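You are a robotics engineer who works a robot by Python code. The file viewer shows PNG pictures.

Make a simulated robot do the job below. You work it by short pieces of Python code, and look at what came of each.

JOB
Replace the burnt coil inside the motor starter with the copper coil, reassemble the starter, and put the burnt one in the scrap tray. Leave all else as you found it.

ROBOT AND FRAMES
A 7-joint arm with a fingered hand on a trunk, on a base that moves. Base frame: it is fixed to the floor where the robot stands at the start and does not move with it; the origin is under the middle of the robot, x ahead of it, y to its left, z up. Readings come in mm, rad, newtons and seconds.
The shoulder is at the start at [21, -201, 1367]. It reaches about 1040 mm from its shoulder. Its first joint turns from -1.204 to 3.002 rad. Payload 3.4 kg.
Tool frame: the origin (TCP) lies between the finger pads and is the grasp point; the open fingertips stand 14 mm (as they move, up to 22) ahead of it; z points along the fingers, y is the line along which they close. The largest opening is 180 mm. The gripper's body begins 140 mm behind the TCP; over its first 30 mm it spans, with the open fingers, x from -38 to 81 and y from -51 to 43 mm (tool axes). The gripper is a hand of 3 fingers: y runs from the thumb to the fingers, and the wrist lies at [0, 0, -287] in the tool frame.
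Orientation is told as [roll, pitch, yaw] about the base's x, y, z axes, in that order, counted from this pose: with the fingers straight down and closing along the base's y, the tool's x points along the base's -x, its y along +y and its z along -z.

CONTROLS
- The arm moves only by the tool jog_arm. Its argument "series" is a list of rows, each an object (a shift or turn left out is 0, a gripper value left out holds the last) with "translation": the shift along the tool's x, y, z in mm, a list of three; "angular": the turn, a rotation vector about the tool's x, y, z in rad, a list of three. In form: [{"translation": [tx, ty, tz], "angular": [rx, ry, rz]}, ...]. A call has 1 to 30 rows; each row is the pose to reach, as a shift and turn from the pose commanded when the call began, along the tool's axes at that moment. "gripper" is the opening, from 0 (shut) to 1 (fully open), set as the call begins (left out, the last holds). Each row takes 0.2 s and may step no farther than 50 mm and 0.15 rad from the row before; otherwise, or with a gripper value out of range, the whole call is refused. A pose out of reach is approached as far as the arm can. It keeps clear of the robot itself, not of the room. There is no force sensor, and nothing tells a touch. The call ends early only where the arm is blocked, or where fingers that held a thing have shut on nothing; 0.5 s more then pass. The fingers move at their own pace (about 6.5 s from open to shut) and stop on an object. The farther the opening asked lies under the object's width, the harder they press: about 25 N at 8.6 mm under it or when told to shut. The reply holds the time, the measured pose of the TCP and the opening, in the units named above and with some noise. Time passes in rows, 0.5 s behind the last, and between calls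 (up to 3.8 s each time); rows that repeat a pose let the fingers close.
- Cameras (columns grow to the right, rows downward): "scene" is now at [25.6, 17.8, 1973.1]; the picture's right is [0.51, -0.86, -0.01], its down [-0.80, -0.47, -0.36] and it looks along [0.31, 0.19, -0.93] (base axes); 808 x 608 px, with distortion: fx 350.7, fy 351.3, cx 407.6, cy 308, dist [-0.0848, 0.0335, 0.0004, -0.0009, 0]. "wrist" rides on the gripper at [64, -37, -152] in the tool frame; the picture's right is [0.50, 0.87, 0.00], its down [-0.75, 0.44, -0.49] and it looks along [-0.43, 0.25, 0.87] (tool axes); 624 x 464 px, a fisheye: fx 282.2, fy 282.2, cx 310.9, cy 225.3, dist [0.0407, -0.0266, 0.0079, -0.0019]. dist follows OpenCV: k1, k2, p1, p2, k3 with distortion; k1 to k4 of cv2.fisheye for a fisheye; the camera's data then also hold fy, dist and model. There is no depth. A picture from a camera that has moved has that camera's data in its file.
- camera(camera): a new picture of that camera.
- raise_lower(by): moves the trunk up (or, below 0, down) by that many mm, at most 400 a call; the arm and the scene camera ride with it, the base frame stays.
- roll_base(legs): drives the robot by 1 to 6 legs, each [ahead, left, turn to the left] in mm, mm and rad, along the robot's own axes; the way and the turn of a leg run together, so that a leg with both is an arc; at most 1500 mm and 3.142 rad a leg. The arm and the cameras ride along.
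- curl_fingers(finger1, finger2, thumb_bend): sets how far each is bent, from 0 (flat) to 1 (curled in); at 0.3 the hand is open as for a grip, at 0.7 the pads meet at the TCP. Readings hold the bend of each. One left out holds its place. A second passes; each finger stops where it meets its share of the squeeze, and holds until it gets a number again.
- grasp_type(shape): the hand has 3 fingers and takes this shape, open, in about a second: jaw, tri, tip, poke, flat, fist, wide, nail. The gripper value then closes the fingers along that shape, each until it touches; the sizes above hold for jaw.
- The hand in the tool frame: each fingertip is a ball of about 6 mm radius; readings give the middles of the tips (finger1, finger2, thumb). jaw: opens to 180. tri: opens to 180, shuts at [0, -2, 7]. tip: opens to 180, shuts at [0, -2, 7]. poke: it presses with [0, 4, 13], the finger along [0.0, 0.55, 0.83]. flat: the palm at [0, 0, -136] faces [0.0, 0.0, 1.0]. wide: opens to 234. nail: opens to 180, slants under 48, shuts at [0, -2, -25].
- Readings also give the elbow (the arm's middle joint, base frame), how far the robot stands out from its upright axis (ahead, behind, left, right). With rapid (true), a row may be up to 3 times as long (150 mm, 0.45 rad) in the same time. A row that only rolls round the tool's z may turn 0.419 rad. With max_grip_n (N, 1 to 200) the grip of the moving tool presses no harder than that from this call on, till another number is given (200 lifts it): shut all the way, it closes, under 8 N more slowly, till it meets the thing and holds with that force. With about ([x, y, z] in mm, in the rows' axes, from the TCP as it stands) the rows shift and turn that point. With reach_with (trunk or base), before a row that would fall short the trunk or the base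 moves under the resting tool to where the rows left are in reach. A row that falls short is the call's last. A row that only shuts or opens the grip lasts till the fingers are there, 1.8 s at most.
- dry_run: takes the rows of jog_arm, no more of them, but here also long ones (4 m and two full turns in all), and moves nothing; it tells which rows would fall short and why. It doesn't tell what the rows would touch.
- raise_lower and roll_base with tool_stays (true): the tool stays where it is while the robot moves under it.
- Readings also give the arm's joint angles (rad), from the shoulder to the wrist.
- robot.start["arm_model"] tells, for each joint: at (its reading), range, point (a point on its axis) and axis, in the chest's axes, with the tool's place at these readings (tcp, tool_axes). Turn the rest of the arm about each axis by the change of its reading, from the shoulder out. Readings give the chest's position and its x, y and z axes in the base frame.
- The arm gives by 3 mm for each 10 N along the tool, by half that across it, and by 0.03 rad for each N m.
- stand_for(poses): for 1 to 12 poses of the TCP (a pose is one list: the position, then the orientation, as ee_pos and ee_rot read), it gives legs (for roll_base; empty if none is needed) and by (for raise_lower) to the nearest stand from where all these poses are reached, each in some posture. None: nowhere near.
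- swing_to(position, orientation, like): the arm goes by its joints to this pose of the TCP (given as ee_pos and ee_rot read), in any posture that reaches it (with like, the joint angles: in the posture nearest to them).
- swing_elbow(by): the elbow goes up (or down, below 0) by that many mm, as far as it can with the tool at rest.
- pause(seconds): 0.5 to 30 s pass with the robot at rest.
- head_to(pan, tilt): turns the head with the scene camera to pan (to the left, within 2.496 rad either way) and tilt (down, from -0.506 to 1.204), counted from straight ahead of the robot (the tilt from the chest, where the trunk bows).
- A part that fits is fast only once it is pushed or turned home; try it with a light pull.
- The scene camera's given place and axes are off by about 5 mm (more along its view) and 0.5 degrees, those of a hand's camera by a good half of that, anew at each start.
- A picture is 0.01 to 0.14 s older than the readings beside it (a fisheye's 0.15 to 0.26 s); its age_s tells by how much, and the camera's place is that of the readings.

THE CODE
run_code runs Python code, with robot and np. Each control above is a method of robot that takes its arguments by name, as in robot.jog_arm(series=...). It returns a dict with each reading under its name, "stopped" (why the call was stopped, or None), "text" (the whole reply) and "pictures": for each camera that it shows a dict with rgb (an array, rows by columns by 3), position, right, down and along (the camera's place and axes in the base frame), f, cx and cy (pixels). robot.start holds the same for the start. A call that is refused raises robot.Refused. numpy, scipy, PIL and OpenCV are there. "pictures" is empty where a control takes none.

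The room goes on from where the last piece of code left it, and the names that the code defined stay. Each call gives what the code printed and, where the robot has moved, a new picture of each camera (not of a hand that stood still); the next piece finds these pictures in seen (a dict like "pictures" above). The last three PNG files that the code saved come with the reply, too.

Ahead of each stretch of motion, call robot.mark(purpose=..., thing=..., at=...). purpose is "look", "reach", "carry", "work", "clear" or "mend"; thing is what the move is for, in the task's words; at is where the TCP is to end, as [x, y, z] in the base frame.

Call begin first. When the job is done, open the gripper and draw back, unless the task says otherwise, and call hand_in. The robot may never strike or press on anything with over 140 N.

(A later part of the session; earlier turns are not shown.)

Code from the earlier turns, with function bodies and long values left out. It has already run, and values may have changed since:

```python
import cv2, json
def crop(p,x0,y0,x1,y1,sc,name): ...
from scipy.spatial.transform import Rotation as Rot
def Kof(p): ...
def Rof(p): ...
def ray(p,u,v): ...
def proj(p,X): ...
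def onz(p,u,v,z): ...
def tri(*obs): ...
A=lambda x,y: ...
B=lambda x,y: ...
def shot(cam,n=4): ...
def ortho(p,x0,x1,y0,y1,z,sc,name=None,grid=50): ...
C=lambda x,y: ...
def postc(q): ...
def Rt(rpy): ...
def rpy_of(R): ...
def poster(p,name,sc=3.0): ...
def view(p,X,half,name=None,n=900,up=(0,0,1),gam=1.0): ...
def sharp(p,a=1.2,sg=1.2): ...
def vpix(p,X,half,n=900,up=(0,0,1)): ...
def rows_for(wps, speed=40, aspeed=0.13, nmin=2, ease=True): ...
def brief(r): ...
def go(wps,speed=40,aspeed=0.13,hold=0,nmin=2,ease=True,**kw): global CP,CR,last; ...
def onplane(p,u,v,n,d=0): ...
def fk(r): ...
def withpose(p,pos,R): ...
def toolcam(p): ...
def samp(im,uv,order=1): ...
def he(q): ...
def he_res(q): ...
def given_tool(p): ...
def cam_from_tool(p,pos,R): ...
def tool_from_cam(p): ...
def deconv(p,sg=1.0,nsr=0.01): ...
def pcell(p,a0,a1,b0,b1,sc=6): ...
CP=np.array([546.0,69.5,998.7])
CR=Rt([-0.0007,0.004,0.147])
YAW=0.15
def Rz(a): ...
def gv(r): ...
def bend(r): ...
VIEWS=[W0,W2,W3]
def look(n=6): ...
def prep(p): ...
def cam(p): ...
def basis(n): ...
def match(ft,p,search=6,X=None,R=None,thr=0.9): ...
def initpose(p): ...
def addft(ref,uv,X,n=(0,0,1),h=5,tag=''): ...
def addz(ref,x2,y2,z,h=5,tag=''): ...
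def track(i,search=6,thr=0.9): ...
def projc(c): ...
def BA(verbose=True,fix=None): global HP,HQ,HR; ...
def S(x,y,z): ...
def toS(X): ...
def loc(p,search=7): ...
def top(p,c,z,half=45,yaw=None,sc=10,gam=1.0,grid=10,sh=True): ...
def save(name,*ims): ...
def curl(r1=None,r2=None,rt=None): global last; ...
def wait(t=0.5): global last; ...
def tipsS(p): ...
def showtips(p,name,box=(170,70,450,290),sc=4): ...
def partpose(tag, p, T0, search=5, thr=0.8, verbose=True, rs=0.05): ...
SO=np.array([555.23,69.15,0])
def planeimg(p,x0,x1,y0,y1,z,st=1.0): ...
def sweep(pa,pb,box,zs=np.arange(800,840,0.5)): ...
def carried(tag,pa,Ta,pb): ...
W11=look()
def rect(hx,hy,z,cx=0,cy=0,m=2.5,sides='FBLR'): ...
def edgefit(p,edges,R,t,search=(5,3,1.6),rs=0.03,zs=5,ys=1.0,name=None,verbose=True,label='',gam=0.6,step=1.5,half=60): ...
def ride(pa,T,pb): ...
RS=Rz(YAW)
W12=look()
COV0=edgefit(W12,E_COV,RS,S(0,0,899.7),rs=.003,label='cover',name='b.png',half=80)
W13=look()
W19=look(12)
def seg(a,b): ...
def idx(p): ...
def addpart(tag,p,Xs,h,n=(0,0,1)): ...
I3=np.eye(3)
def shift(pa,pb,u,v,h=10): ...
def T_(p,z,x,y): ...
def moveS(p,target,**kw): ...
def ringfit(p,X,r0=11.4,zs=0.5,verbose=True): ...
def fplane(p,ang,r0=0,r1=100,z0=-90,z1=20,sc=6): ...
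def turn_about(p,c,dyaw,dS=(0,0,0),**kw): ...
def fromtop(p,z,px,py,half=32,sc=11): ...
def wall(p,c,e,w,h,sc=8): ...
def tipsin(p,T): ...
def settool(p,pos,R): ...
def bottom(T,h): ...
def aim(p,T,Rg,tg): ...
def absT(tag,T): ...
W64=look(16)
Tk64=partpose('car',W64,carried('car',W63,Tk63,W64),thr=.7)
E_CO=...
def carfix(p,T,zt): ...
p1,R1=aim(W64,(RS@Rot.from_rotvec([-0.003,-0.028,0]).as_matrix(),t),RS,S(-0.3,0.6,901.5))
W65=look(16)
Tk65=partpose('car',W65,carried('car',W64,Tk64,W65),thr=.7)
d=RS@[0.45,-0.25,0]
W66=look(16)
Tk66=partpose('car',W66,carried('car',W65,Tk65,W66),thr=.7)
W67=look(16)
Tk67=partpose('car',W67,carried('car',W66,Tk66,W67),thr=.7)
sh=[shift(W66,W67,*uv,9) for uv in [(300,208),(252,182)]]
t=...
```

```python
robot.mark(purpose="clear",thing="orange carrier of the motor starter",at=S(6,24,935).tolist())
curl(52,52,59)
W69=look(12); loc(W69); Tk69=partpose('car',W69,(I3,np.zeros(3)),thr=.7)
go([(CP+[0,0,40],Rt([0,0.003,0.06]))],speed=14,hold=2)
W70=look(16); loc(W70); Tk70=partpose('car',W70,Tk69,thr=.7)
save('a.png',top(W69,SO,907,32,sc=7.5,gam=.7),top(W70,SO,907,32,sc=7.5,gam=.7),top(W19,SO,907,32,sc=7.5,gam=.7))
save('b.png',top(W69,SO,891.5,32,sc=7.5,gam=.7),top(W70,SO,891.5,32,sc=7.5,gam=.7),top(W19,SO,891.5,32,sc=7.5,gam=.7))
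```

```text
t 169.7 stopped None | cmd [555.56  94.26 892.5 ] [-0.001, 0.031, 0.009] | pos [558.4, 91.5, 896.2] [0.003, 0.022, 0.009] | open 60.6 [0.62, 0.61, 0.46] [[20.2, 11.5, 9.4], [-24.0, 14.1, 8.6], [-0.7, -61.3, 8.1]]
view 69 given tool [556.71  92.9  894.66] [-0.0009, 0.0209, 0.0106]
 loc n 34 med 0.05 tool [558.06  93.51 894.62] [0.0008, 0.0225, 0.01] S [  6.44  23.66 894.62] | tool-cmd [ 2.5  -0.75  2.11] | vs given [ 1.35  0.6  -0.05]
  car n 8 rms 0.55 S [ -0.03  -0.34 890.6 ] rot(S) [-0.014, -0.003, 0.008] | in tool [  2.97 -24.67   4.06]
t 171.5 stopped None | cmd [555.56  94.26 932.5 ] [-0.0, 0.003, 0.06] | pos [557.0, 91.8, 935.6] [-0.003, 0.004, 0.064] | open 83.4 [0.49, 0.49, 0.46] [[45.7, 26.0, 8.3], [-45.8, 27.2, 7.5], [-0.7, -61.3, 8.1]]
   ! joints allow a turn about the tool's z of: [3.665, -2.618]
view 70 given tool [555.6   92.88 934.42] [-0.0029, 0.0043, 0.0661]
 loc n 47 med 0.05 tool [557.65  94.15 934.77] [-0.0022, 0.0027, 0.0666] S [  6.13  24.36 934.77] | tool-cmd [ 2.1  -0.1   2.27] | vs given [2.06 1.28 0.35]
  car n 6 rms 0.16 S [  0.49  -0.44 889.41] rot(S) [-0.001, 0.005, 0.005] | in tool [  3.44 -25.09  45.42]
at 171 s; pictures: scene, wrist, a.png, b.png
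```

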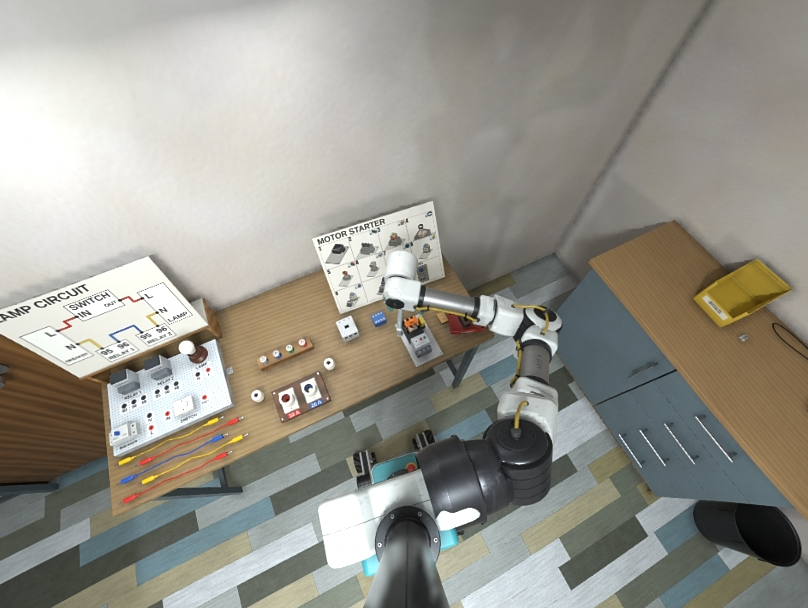

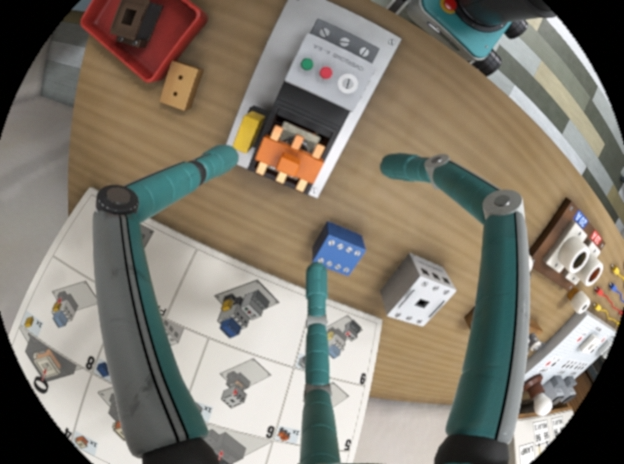

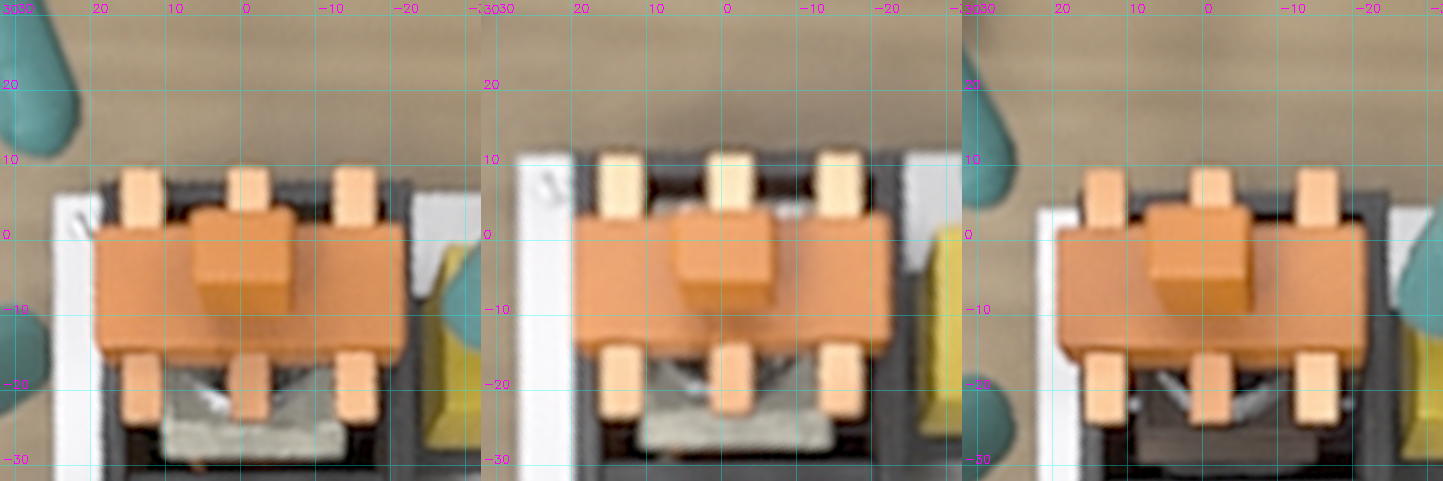

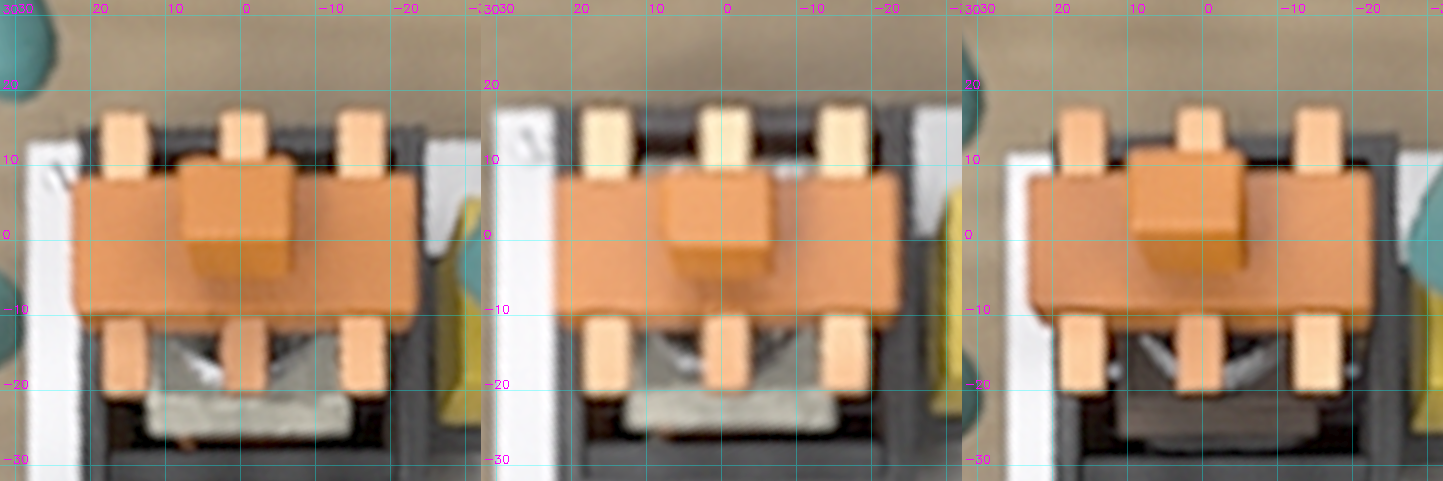

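```python
robot.mark(purpose="reach",thing="grey cover of the motor starter",at=S(93,195.5,862.5).tolist())
O7=np.array([1.6,0.0,2.9]); R1=Rt([0,0.004,YAW])
go([(S(70,165,925)-O7,R1),(S(93,195.7,905)-O7,R1),(S(93,195.7,886)-O7,R1)],speed=30,hold=0,max_grip_n=20)
curl(52,52,38)
W71=look(12); loc(W71)
E_COV2=rect(33,29,0,sides='BLR')+rect(5.75,7.75,0,m=1.5)
Tc71=edgefit(W71,E_COV2,RS,S(93,202,864.7),search=(3,2,1.5),rs=.003,zs=.2,label='cover',name='b.png',half=70); tipsin(W71,Tc71)
```

```text
t 173.7 stopped None | cmd [616.34 276.55 883.1 ] [-0.0, 0.004, 0.15] | pos [615.5, 275.7, 886.0] [0.0, 0.0, 0.15] | open 83.5 [0.49, 0.49, 0.46] [[45.7, 26.0, 8.3], [-45.8, 27.2, 7.5], [-0.7, -61.3, 8.1]]
   ! joints allow a turn about the tool's z of: [4.363, -2.443]
t 174.6 stopped None | cmd [616.34 276.55 883.1 ] [-0.0, 0.004, 0.15] | pos [615.5, 275.2, 886.1] [0.0, -0.002, 0.15] | open 66.4 [0.49, 0.49, 0.55] [[45.7, 26.0, 8.3], [-45.8, 27.2, 7.5], [0.4, -40.7, 8.1]]
view 71 given tool [616.56 275.24 887.21] [0.0002, -0.0032, 0.1513]
 loc n 20 med 0.06 tool [617.03 277.04 885.68] [0.001, -0.0027, 0.1522] S [ 92.18 196.32 885.68] | tool-cmd [0.69 0.49 2.58] | vs given [ 0.47  1.8  -1.53]
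  cover n 133 / 141 mad 0.15 S [ 92.64 202.57 864.15] rot(S) [-0.007, -0.002, 0.004] | in tool [-0.42  6.22 21.53]
  tips in part frame [[-46.1, 19.8, 13.4], [45.4, 20.8, 14.2], [-0.9, -47.0, 13.0], [-0.5, -6.4, 21.5]]
at 175 s; pictures: scene, wrist, b.png
```

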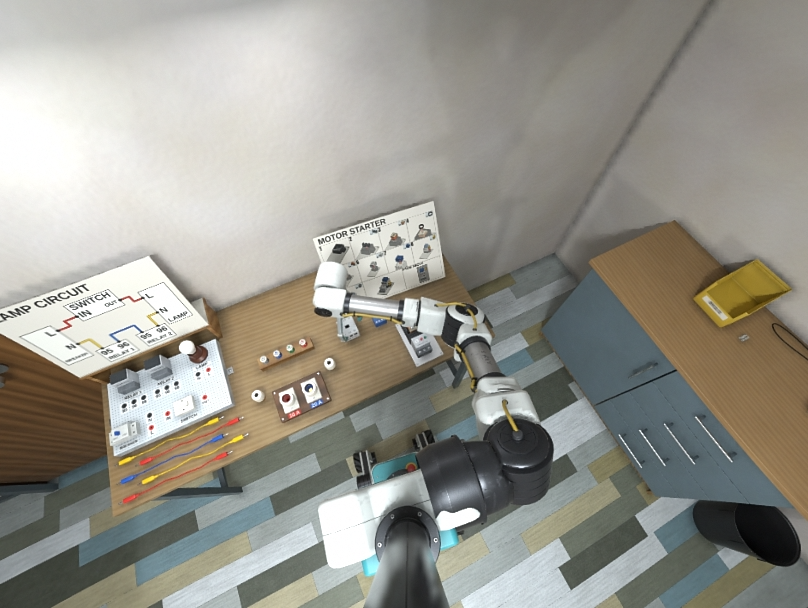

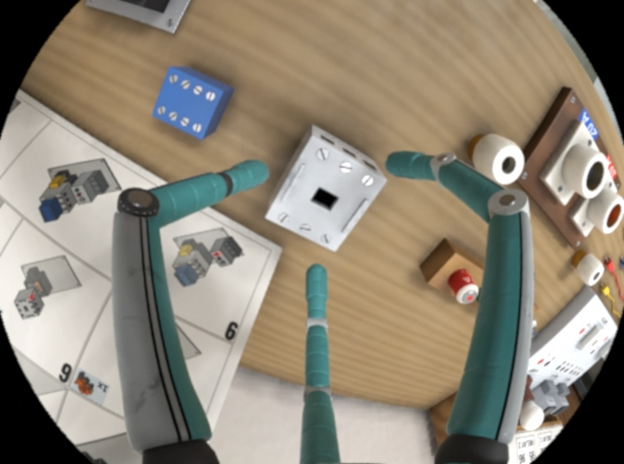

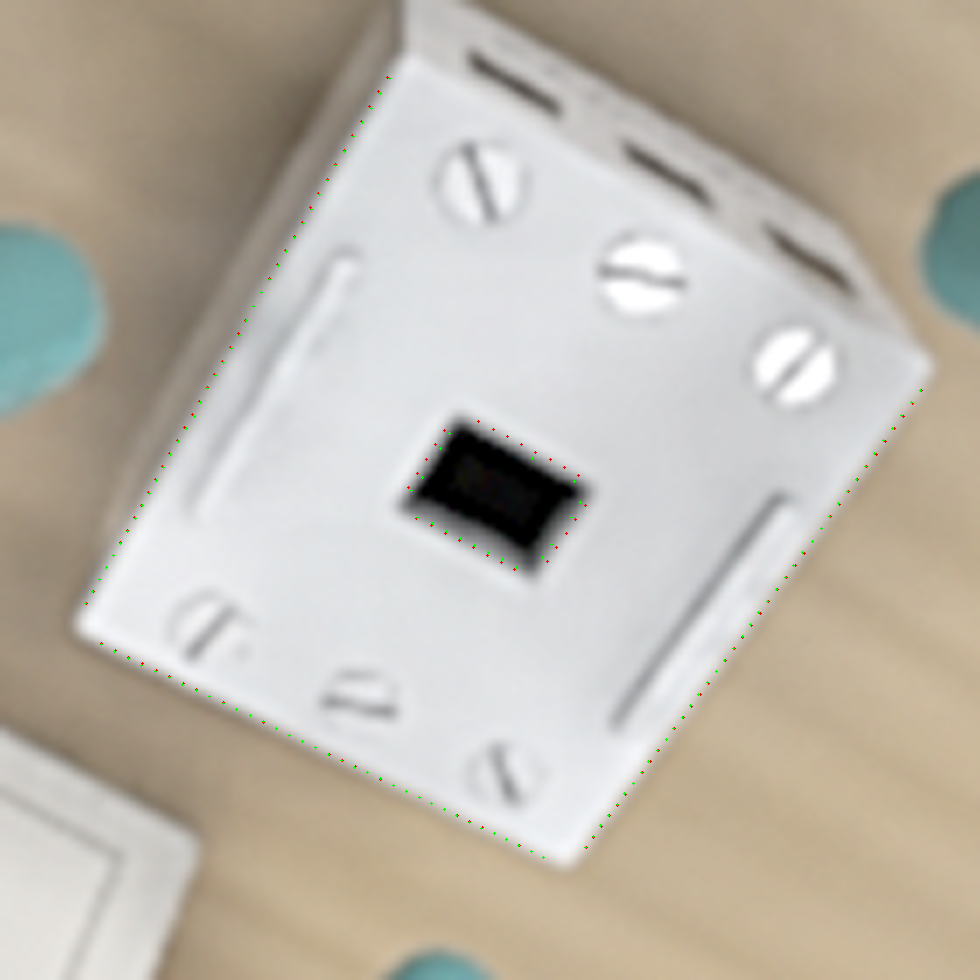

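```python
HC=46.7
E_COV3=rect(33,29,0,sides='FBLR')+[seg((-33,-27,-HC),(-33,8,-HC)),seg((-31,-29,-HC),(-8,-29,-HC)),seg((-33,-29,-4),(-33,-29,-HC+4))]
go([(CP+RS@[0.3,0,-24],CR)],speed=7,hold=2)
W72=look(12); loc(W72); Tc72=edgefit(W72,E_COV3,*Tc71,search=(2,1.5,1.5),label='cover free'); bottom(Tc72,HC); tipsin(W72,Tc72)
curl(36,36,23.5); wait(0.5)
robot.mark(purpose="carry",thing="grey cover of the motor starter",at=S(0,-7.5,897).tolist())
go([(CP+[0,0,20],CR)],speed=8,hold=1)
W73=look(12); loc(W73); Tc73=edgefit(W73,E_COV2,*ride(W72,Tc72,W73),search=(6,3,1.5),label='cover held'); Tc73=edgefit(W73,E_COV3,*Tc73,search=(2.5,1.5,1.5),label='cover held',name='b.png',half=88); bottom(Tc73,HC); tipsin(W73,Tc73)
for p in (W11,W12,W13): T=edgefit(p,E_COV3,*COV0,search=(1.5,1.5),label='seated ref'); bottom(T,HC)
```

```text
t 176.1 stopped None | cmd [616.64 276.6  859.1 ] [-0.0, 0.004, 0.15] | pos [617.6, 274.2, 861.5] [0.0, 0.0, 0.15] | open 66.4 [0.49, 0.49, 0.55] [[45.7, 26.0, 8.3], [-45.8, 27.2, 7.5], [0.4, -40.7, 8.1]]
   ! joints allow a turn about the tool's z of: [4.363, -2.443]
view 72 given tool [617.87 274.49 862.1 ] [-0.0001, -0.0031, 0.1513]
 loc n 14 med 0.06 tool [618.74 276.14 861.07] [-0.0008, -0.003, 0.151] S [ 93.73 195.18 861.07] | tool-cmd [ 2.11 -0.45  1.97] | vs given [ 0.87  1.66 -1.02]
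  cover free n 197 / 213 mad 0.08 S [ 93.61 202.85 862.53] rot(S) [-0.002, -0.004, 0.003] | in tool [ 0.11  7.67 -1.46]
    bottom centre S [ 93.8  202.74 815.83]
  tips in part frame [[-45.6, 18.4, -9.7], [45.9, 19.4, -9.0], [-0.4, -48.4, -9.6], [0.1, -7.7, -1.5]]
t 177.3 stopped None | cmd [616.64 276.6  859.1 ] [-0.0, 0.004, 0.15] | pos [617.6, 274.8, 863.6] [0.0, -0.002, 0.15] | open 44.0 [0.53, 0.53, 0.62] [[36.6, 24.2, 8.1], [-37.4, 24.3, 8.1], [-0.8, -22.4, 7.3]]
t 177.8 stopped None | cmd [616.64 276.6  859.1 ] [-0.0, 0.004, 0.15] | pos [617.5, 274.8, 863.5] [0.0, -0.002, 0.15] | open 44.0 [0.53, 0.53, 0.62] [[36.6, 24.2, 8.1], [-37.4, 24.3, 8.1], [-0.8, -22.4, 7.3]]
t 179.1 stopped None | cmd [616.64 276.6  879.1 ] [-0.0, 0.004, 0.15] | pos [617.5, 274.4, 881.6] [0.0, 0.0, 0.15] | open 43.9 [0.53, 0.53, 0.62] [[36.6, 24.2, 8.1], [-37.4, 24.3, 8.1], [-0.8, -22.4, 7.3]]
   ! joints allow a turn about the tool's z of: [4.363, -2.443]
view 73 given tool [617.03 274.78 881.45] [-0.0003, -0.0025, 0.15]
 loc n 21 med 0.04 tool [618.72 276.7  879.96] [-0.0002, -0.002, 0.1501] S [ 93.79 195.73 879.96] | tool-cmd [2.08 0.1  0.86] | vs given [ 1.69  1.92 -1.49]
  cover held n 120 / 141 mad 0.07 S [ 95.37 206.89 881.28] rot(S) [-0.033, 0.005, 0.001] | in tool [-1.59 11.16 -1.32]
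  cover held n 175 / 213 mad 0.07 S [ 95.41 206.87 881.3 ] rot(S) [-0.035, 0.004, 0.003] | in tool [-1.62 11.14 -1.33]
    bottom centre S [ 95.21 205.25 834.62]
  tips in part frame [[-38.1, 13.5, -9.2], [35.9, 13.4, -8.7], [-0.9, -33.2, -9.8], [-1.6, -11.1, -1.7]]
  seated ref n 210 / 213 mad 0.11 S [ -0.9   -0.22 900.46] rot(S) [-0.014, -0.009, 0.003] | in tool [ 2.11  4.21 30.28]
    bottom centre S [ -0.49  -0.87 853.76]
  seated ref n 195 / 213 mad 0.1 S [ -0.31  -0.   899.55] rot(S) [-0.007, -0.002, 0.003] | in tool [-0.33  3.31 -2.19]
    bottom centre S [ -0.23  -0.31 852.85]
  seated ref n 177 / 213 mad 0.14 S [ -0.37  -0.04 899.75] rot(S) [-0.011, -0.002, 0.005] | in tool [-0.46  4.19 -2.3 ]
    bottom centre S [ -0.29  -0.54 853.05]
at 179 s; pictures: scene, wrist, b.png
```

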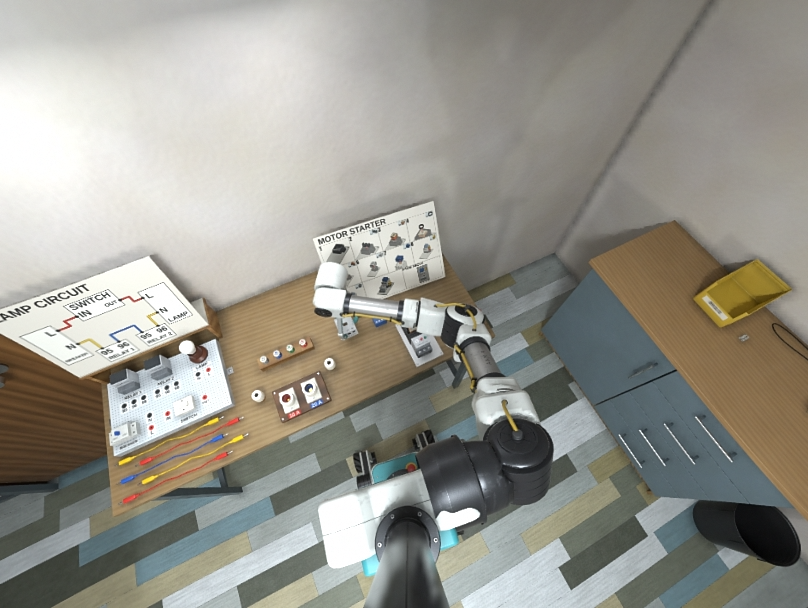

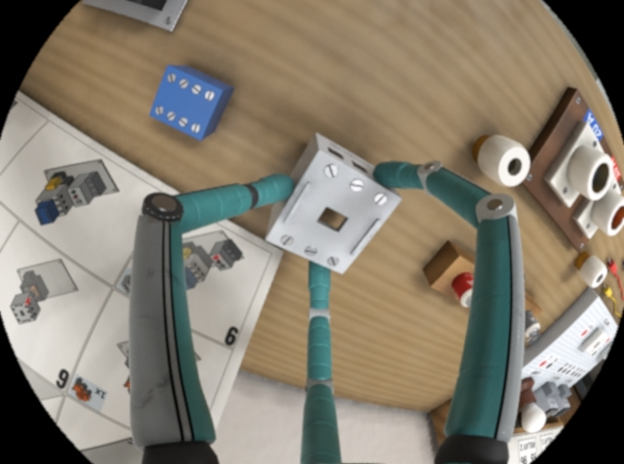

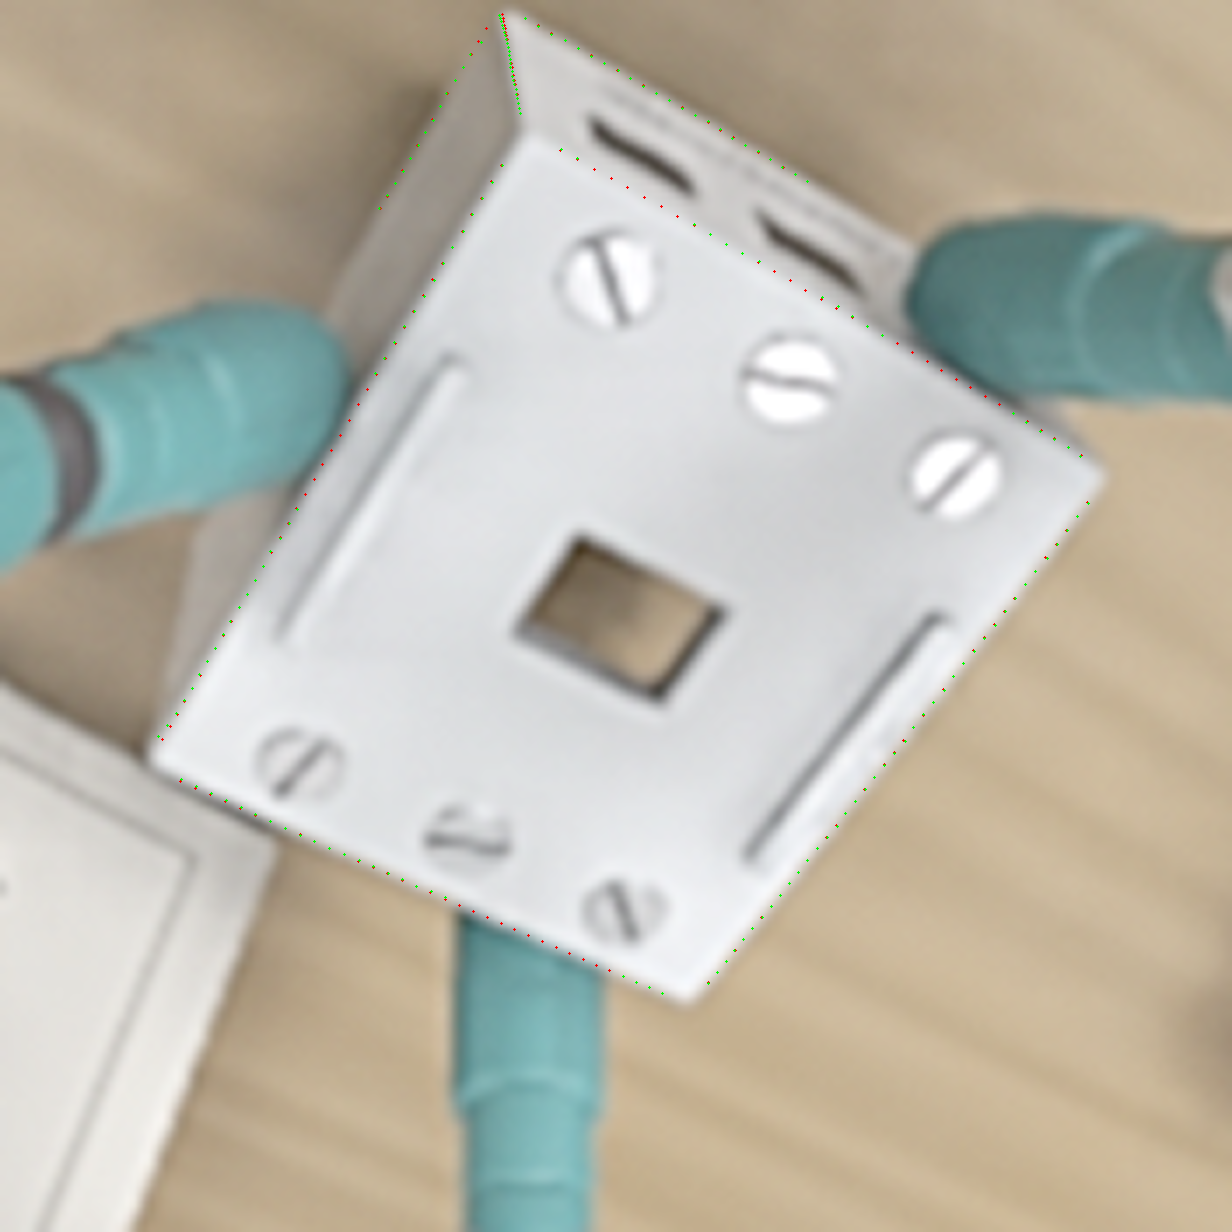

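```python
RG=RS@Rot.from_rotvec([-0.005,-0.003,0.003]).as_matrix()
p1,R1=aim(W73,Tc73,RG,S(-0.35,-0.1,944)); p1[2]-=1.3
go([(CP+[-3,-10,45],CR),(CP+[-25,-100,82],R1),(p1+[4,25,24],R1),(p1+[0,0,20],R1),(p1,R1)],speed=20,hold=3)
W74=look(16); loc(W74); Tc74=edgefit(W74,E_COV3,*ride(W73,Tc73,W74),search=(2,1.5,1.5),label='cover held'); bottom(Tc74,HC)
```

```text
t 182.9 stopped None | cmd [552.89  57.68 940.16] [0.03, -0.003, 0.15] | pos [553.4, 55.2, 942.1] [0.03, -0.003, 0.15] | open 43.9 [0.53, 0.53, 0.62] [[36.6, 24.2, 8.1], [-37.4, 24.3, 8.1], [-0.8, -22.4, 7.3]]
   ! joints allow a turn about the tool's z of: [3.84, -2.269]
view 74 given tool [554.96  55.83 941.19] [0.0297, -0.0035, 0.1488]
 loc n 51 med 0.04 tool [554.81  56.43 942.28] [0.0305, -0.0032, 0.151] S [ -2.32 -12.51 942.28] | tool-cmd [ 1.92 -1.25  2.12] | vs given [-0.15  0.6   1.09]
  cover held n 177 / 213 mad 0.1 S [ -0.8   -1.29 944.17] rot(S) [-0.012, 0.005, 0.004] | in tool [-1.53 11.27 -1.54]
    bottom centre S [ -1.05  -1.87 897.47]
at 183 s; pictures: scene, wrist
```

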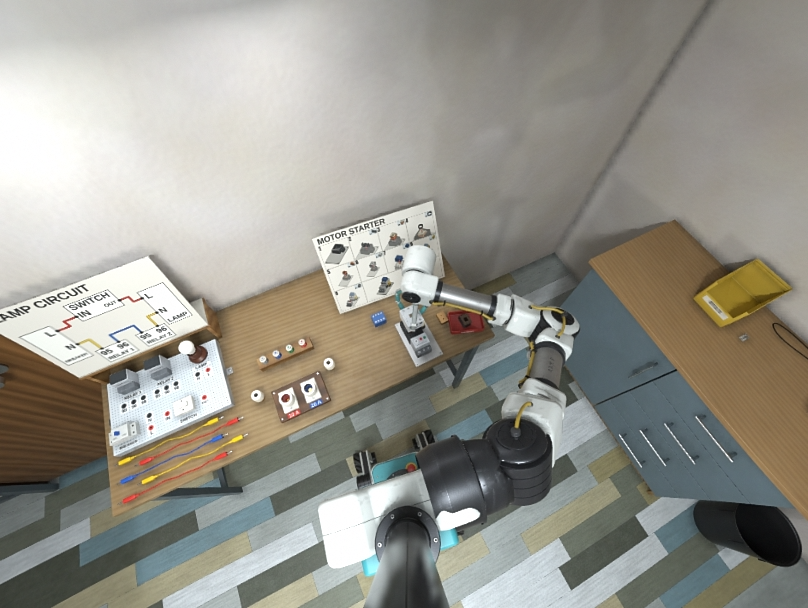

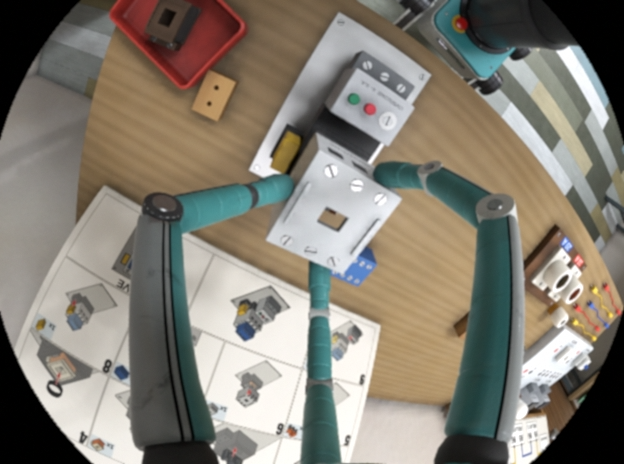

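```python
p1,R1=aim(W74,(RS@Rot.from_rotvec([-0.009,0.003,0.003]).as_matrix(),Tc74[1]),RG,S(-0.45,-0.45,912.5))
go([(p1+[0,0,28],R1),(p1,R1)],speed=4,hold=3)
W75=look(16); loc(W75); Tc75=edgefit(W75,E_COV3,*ride(W74,Tc74,W75),search=(2,1.5,1.5),label='cover held'); bottom(Tc75,HC)
save('a.png',top(W75,SO,907,20,sc=17,gam=.7,grid=5),top(W75,SO,Tc75[1][2]-HC,40,sc=8.5,gam=.5))
```

```text
t 185.4 stopped None | cmd [553.12  58.58 908.44] [0.034, -0.009, 0.15] | pos [554.7, 55.4, 911.3] [0.037, -0.013, 0.149] | open 43.9 [0.53, 0.53, 0.62] [[36.6, 24.2, 8.1], [-37.4, 24.3, 8.1], [-0.8, -22.4, 7.3]]
   ! joints allow a turn about the tool's z of: [4.014, -2.269]
view 75 given tool [556.27  57.42 909.65] [0.0342, -0.0123, 0.1507]
 loc n 40 med 0.05 tool [555.9   57.92 910.07] [0.0355, -0.013, 0.1506] S [ -1.02 -11.2  910.07] | tool-cmd [ 2.77 -0.66  1.63] | vs given [-0.37  0.51  0.41]
  cover held n 178 / 213 mad 0.12 S [  0.41  -0.08 912.18] rot(S) [-0.006, -0.006, 0.002] | in tool [-1.46 11.19 -1.7 ]
    bottom centre S [  0.69  -0.36 865.48]
at 185 s; pictures: scene, wrist, a.png
```

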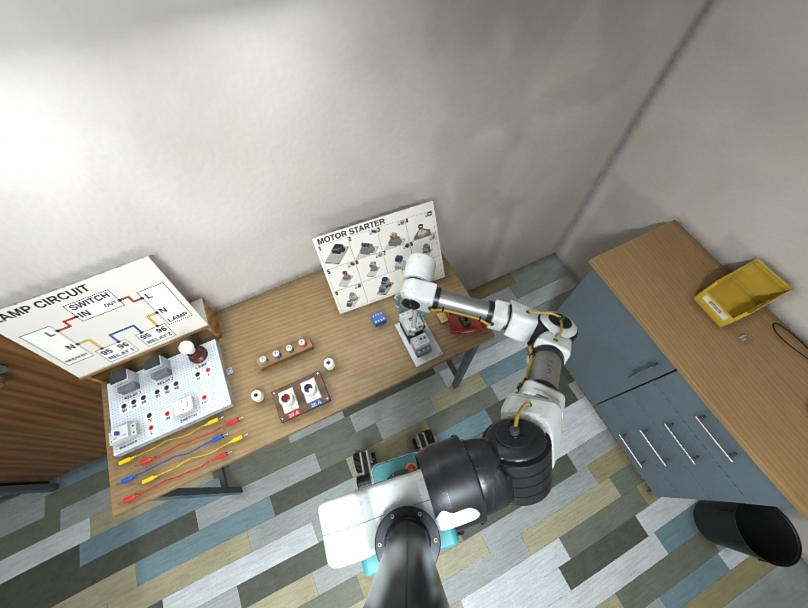

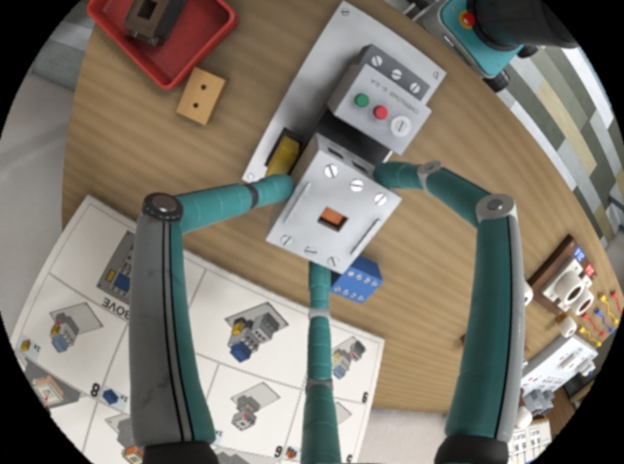

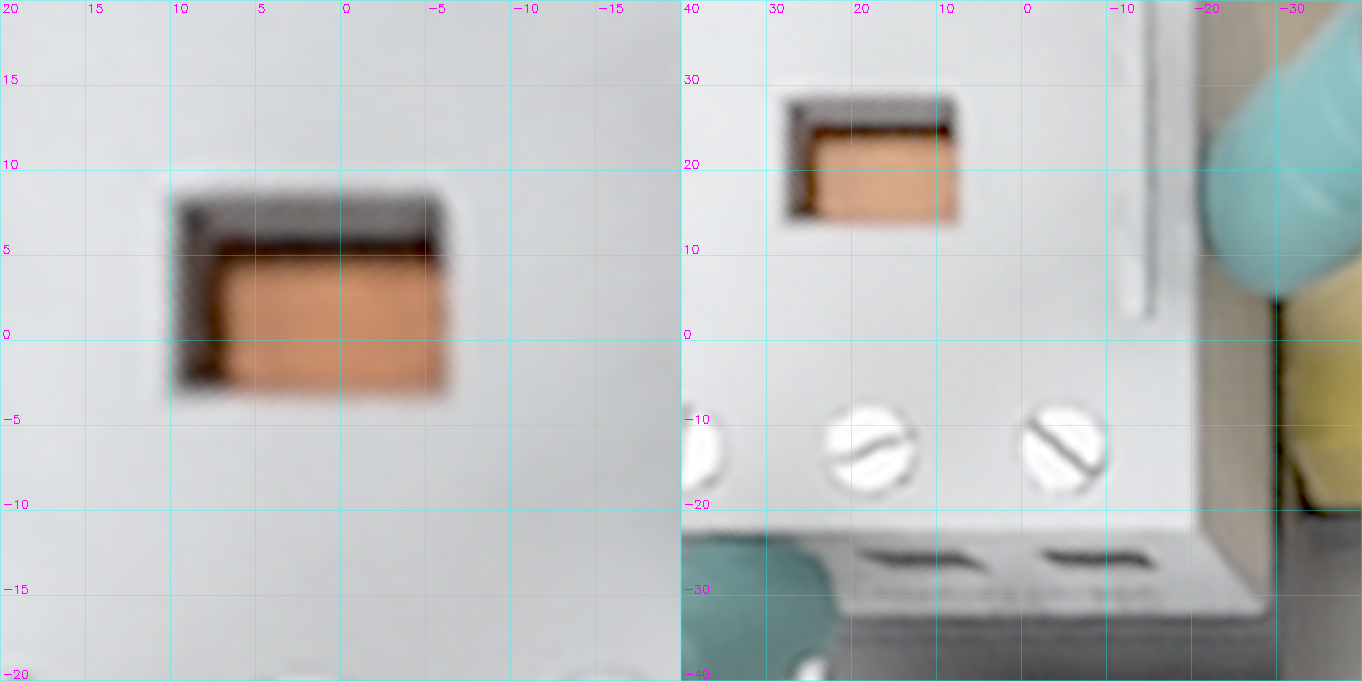

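```python
d=RS@[-0.45,0.0,0]
go([(CP+d,CR),(CP+d+[0,0,-6],CR)],speed=1.1,hold=2)
W76=look(16); loc(W76); Tc76=edgefit(W76,E_COV3,*ride(W75,Tc75,W76),search=(2,1.5,1.5),label='cover held'); bottom(Tc76,HC)
save('a.png',top(W76,SO,907,20,sc=17,gam=.7,grid=5),top(W76,SO,Tc76[1][2]-HC,40,sc=8.5,gam=.5))
```

```text
t 187.3 stopped None | cmd [552.68  58.51 902.44] [0.034, -0.009, 0.15] | pos [554.2, 57.8, 906.5] [0.037, -0.013, 0.149] | open 43.9 [0.53, 0.53, 0.62] [[36.6, 24.2, 8.1], [-37.4, 24.3, 8.1], [-0.8, -22.4, 7.3]]
   ! joints allow a turn about the tool's z of: [4.014, -2.443]
view 76 given tool [554.82  57.72 904.92] [0.0354, -0.0141, 0.1505]
 loc n 39 med 0.04 tool [555.15  58.19 905.54] [0.0353, -0.0134, 0.1504] S [ -1.72 -10.82 905.54] | tool-cmd [ 2.47 -0.32  3.1 ] | vs given [0.33 0.48 0.62]
  cover held n 178 / 213 mad 0.11 S [ -0.3    0.31 907.58] rot(S) [-0.004, -0.006, 0.002] | in tool [-1.45 11.19 -1.63]
    bottom centre S [ -0.04   0.12 860.88]
at 187 s; pictures: scene, wrist, a.png
```

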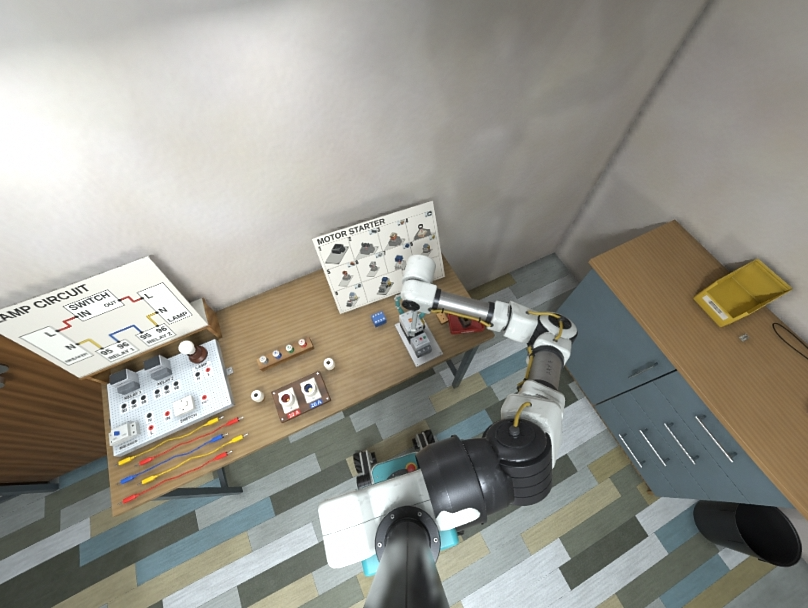

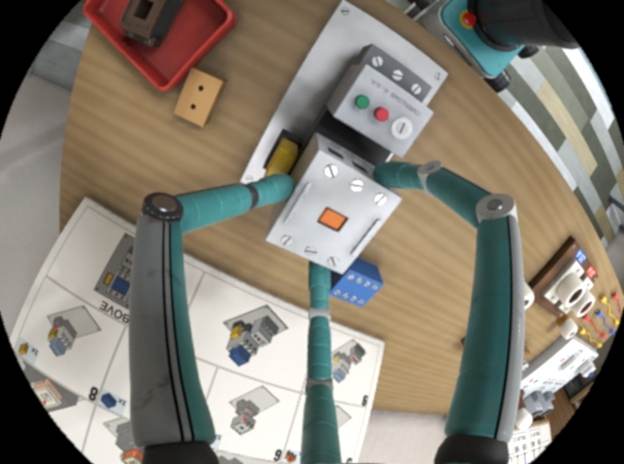

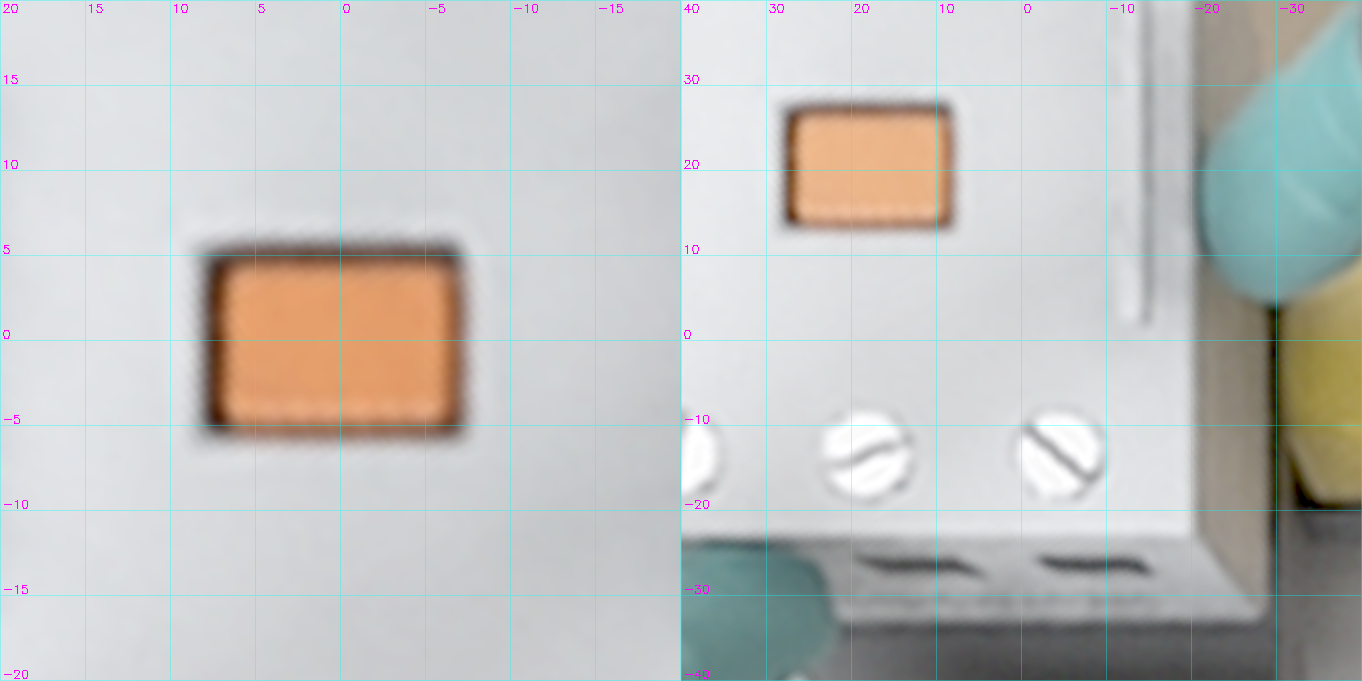

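```python
W77=look(6); loc(W77)
Tc77=edgefit(W77,E_COV3,*ride(W76,Tc76,W77),name='e.png',label='cover'); bottom(Tc77,HC)
print(tipsS(W77)); tipsin(W77,Tc77)
print(Rot.from_matrix(RS.T@RG).as_rotvec())
save('w.png',cv2.resize(sharp(W77)['rgb'],None,fx=2,fy=2,interpolation=cv2.INTER_CUBIC))
```

```text
view 77 given tool [554.82  57.72 904.92] [0.0354, -0.0141, 0.1505]
 loc n 39 med 0.04 tool [555.15  58.19 905.54] [0.0353, -0.0134, 0.1504] S [ -1.72 -10.82 905.54] | tool-cmd [ 2.47 -0.32  3.1 ] | vs given [0.33 0.48 0.62]
  cover n 174 / 213 mad 0.11 S [ -0.28   0.32 907.56] rot(S) [-0.004, -0.005, 0.002] | in tool [-1.47 11.2  -1.61]
    bottom centre S [ -0.03   0.15 860.86]
[[-38.23  13.64 897.81]
 [ 35.76  13.77 898.81]
 [ -0.8  -32.95 897.47]]
  tips in part frame [[-38.0, 13.4, -9.5], [36.0, 13.4, -8.9], [-0.6, -33.2, -10.2], [-1.5, -11.1, -2.1]]
[-0.01 -0.    0.  ]
at 187 s; pictures: e.png, w.png
```

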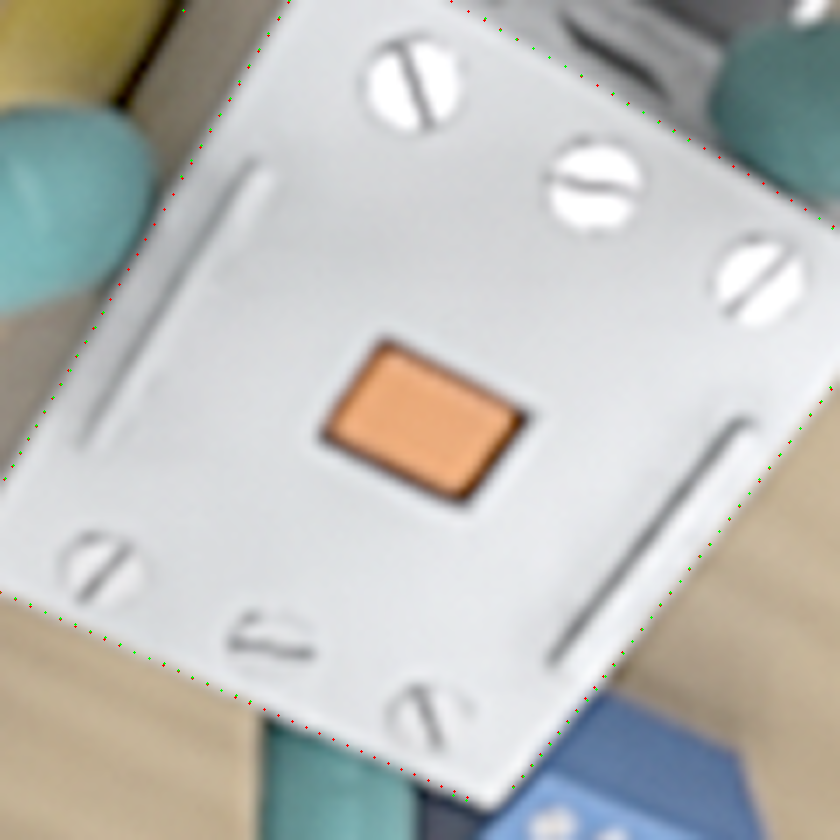

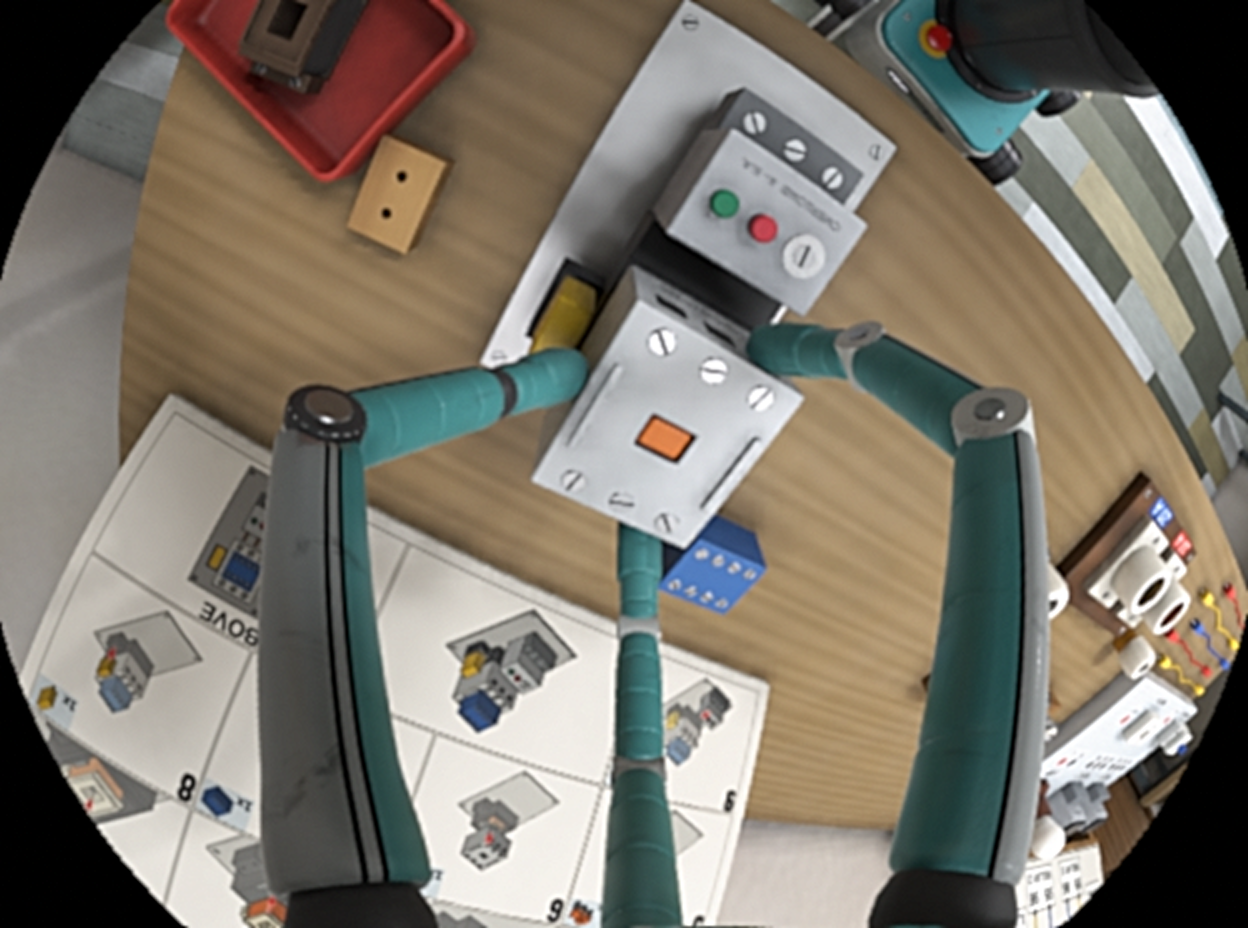

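```python
tg=CP+RS@[0,-0.15,-8.0]
robot.mark(purpose='carry',thing='starter cover',at=tg.tolist())
go([(tg,CR)],speed=2.5,hold=2)
W78=look(6); loc(W78)
Tc78=edgefit(W78,E_COV3,*ride(W77,Tc77,W78),name='e.png',label='cover'); bottom(Tc78,HC)
print(tipsS(W78)); tipsin(W78,Tc78)
```

```text
t 188.8 stopped None | cmd [552.7   58.36 894.44] [0.034, -0.009, 0.15] | pos [554.0, 56.4, 899.3] [0.037, -0.013, 0.149] | open 44.0 [0.53, 0.53, 0.62] [[37.8, 23.4, 8.2], [-37.4, 24.3, 8.1], [-0.1, -21.9, 7.4]]
   ! joints allow a turn about the tool's z of: [4.014, -2.443]
view 78 given tool [553.81  57.57 899.26] [0.0353, -0.0132, 0.1501]
 loc n 35 med 0.04 tool [555.61  57.8  898.25] [0.0353, -0.0138, 0.1506] S [ -1.32 -11.28 898.25] | tool-cmd [ 2.91 -0.56  3.81] | vs given [ 1.8   0.23 -1.01]
  cover n 180 / 213 mad 0.09 S [  0.03   0.09 900.6 ] rot(S) [-0.001, -0.003, 0.006] | in tool [-1.39 11.44 -1.92]
    bottom centre S [  0.17   0.06 853.9 ]
[[-39.03  12.38 890.36]
 [ 36.16  13.32 891.53]
 [ -1.1  -32.9  890.09]]
  tips in part frame [[-39.0, 12.5, -10.1], [36.2, 13.0, -9.2], [-1.4, -33.0, -10.5], [-1.4, -11.4, -2.3]]
at 189 s; pictures: scene, wrist, e.png
```

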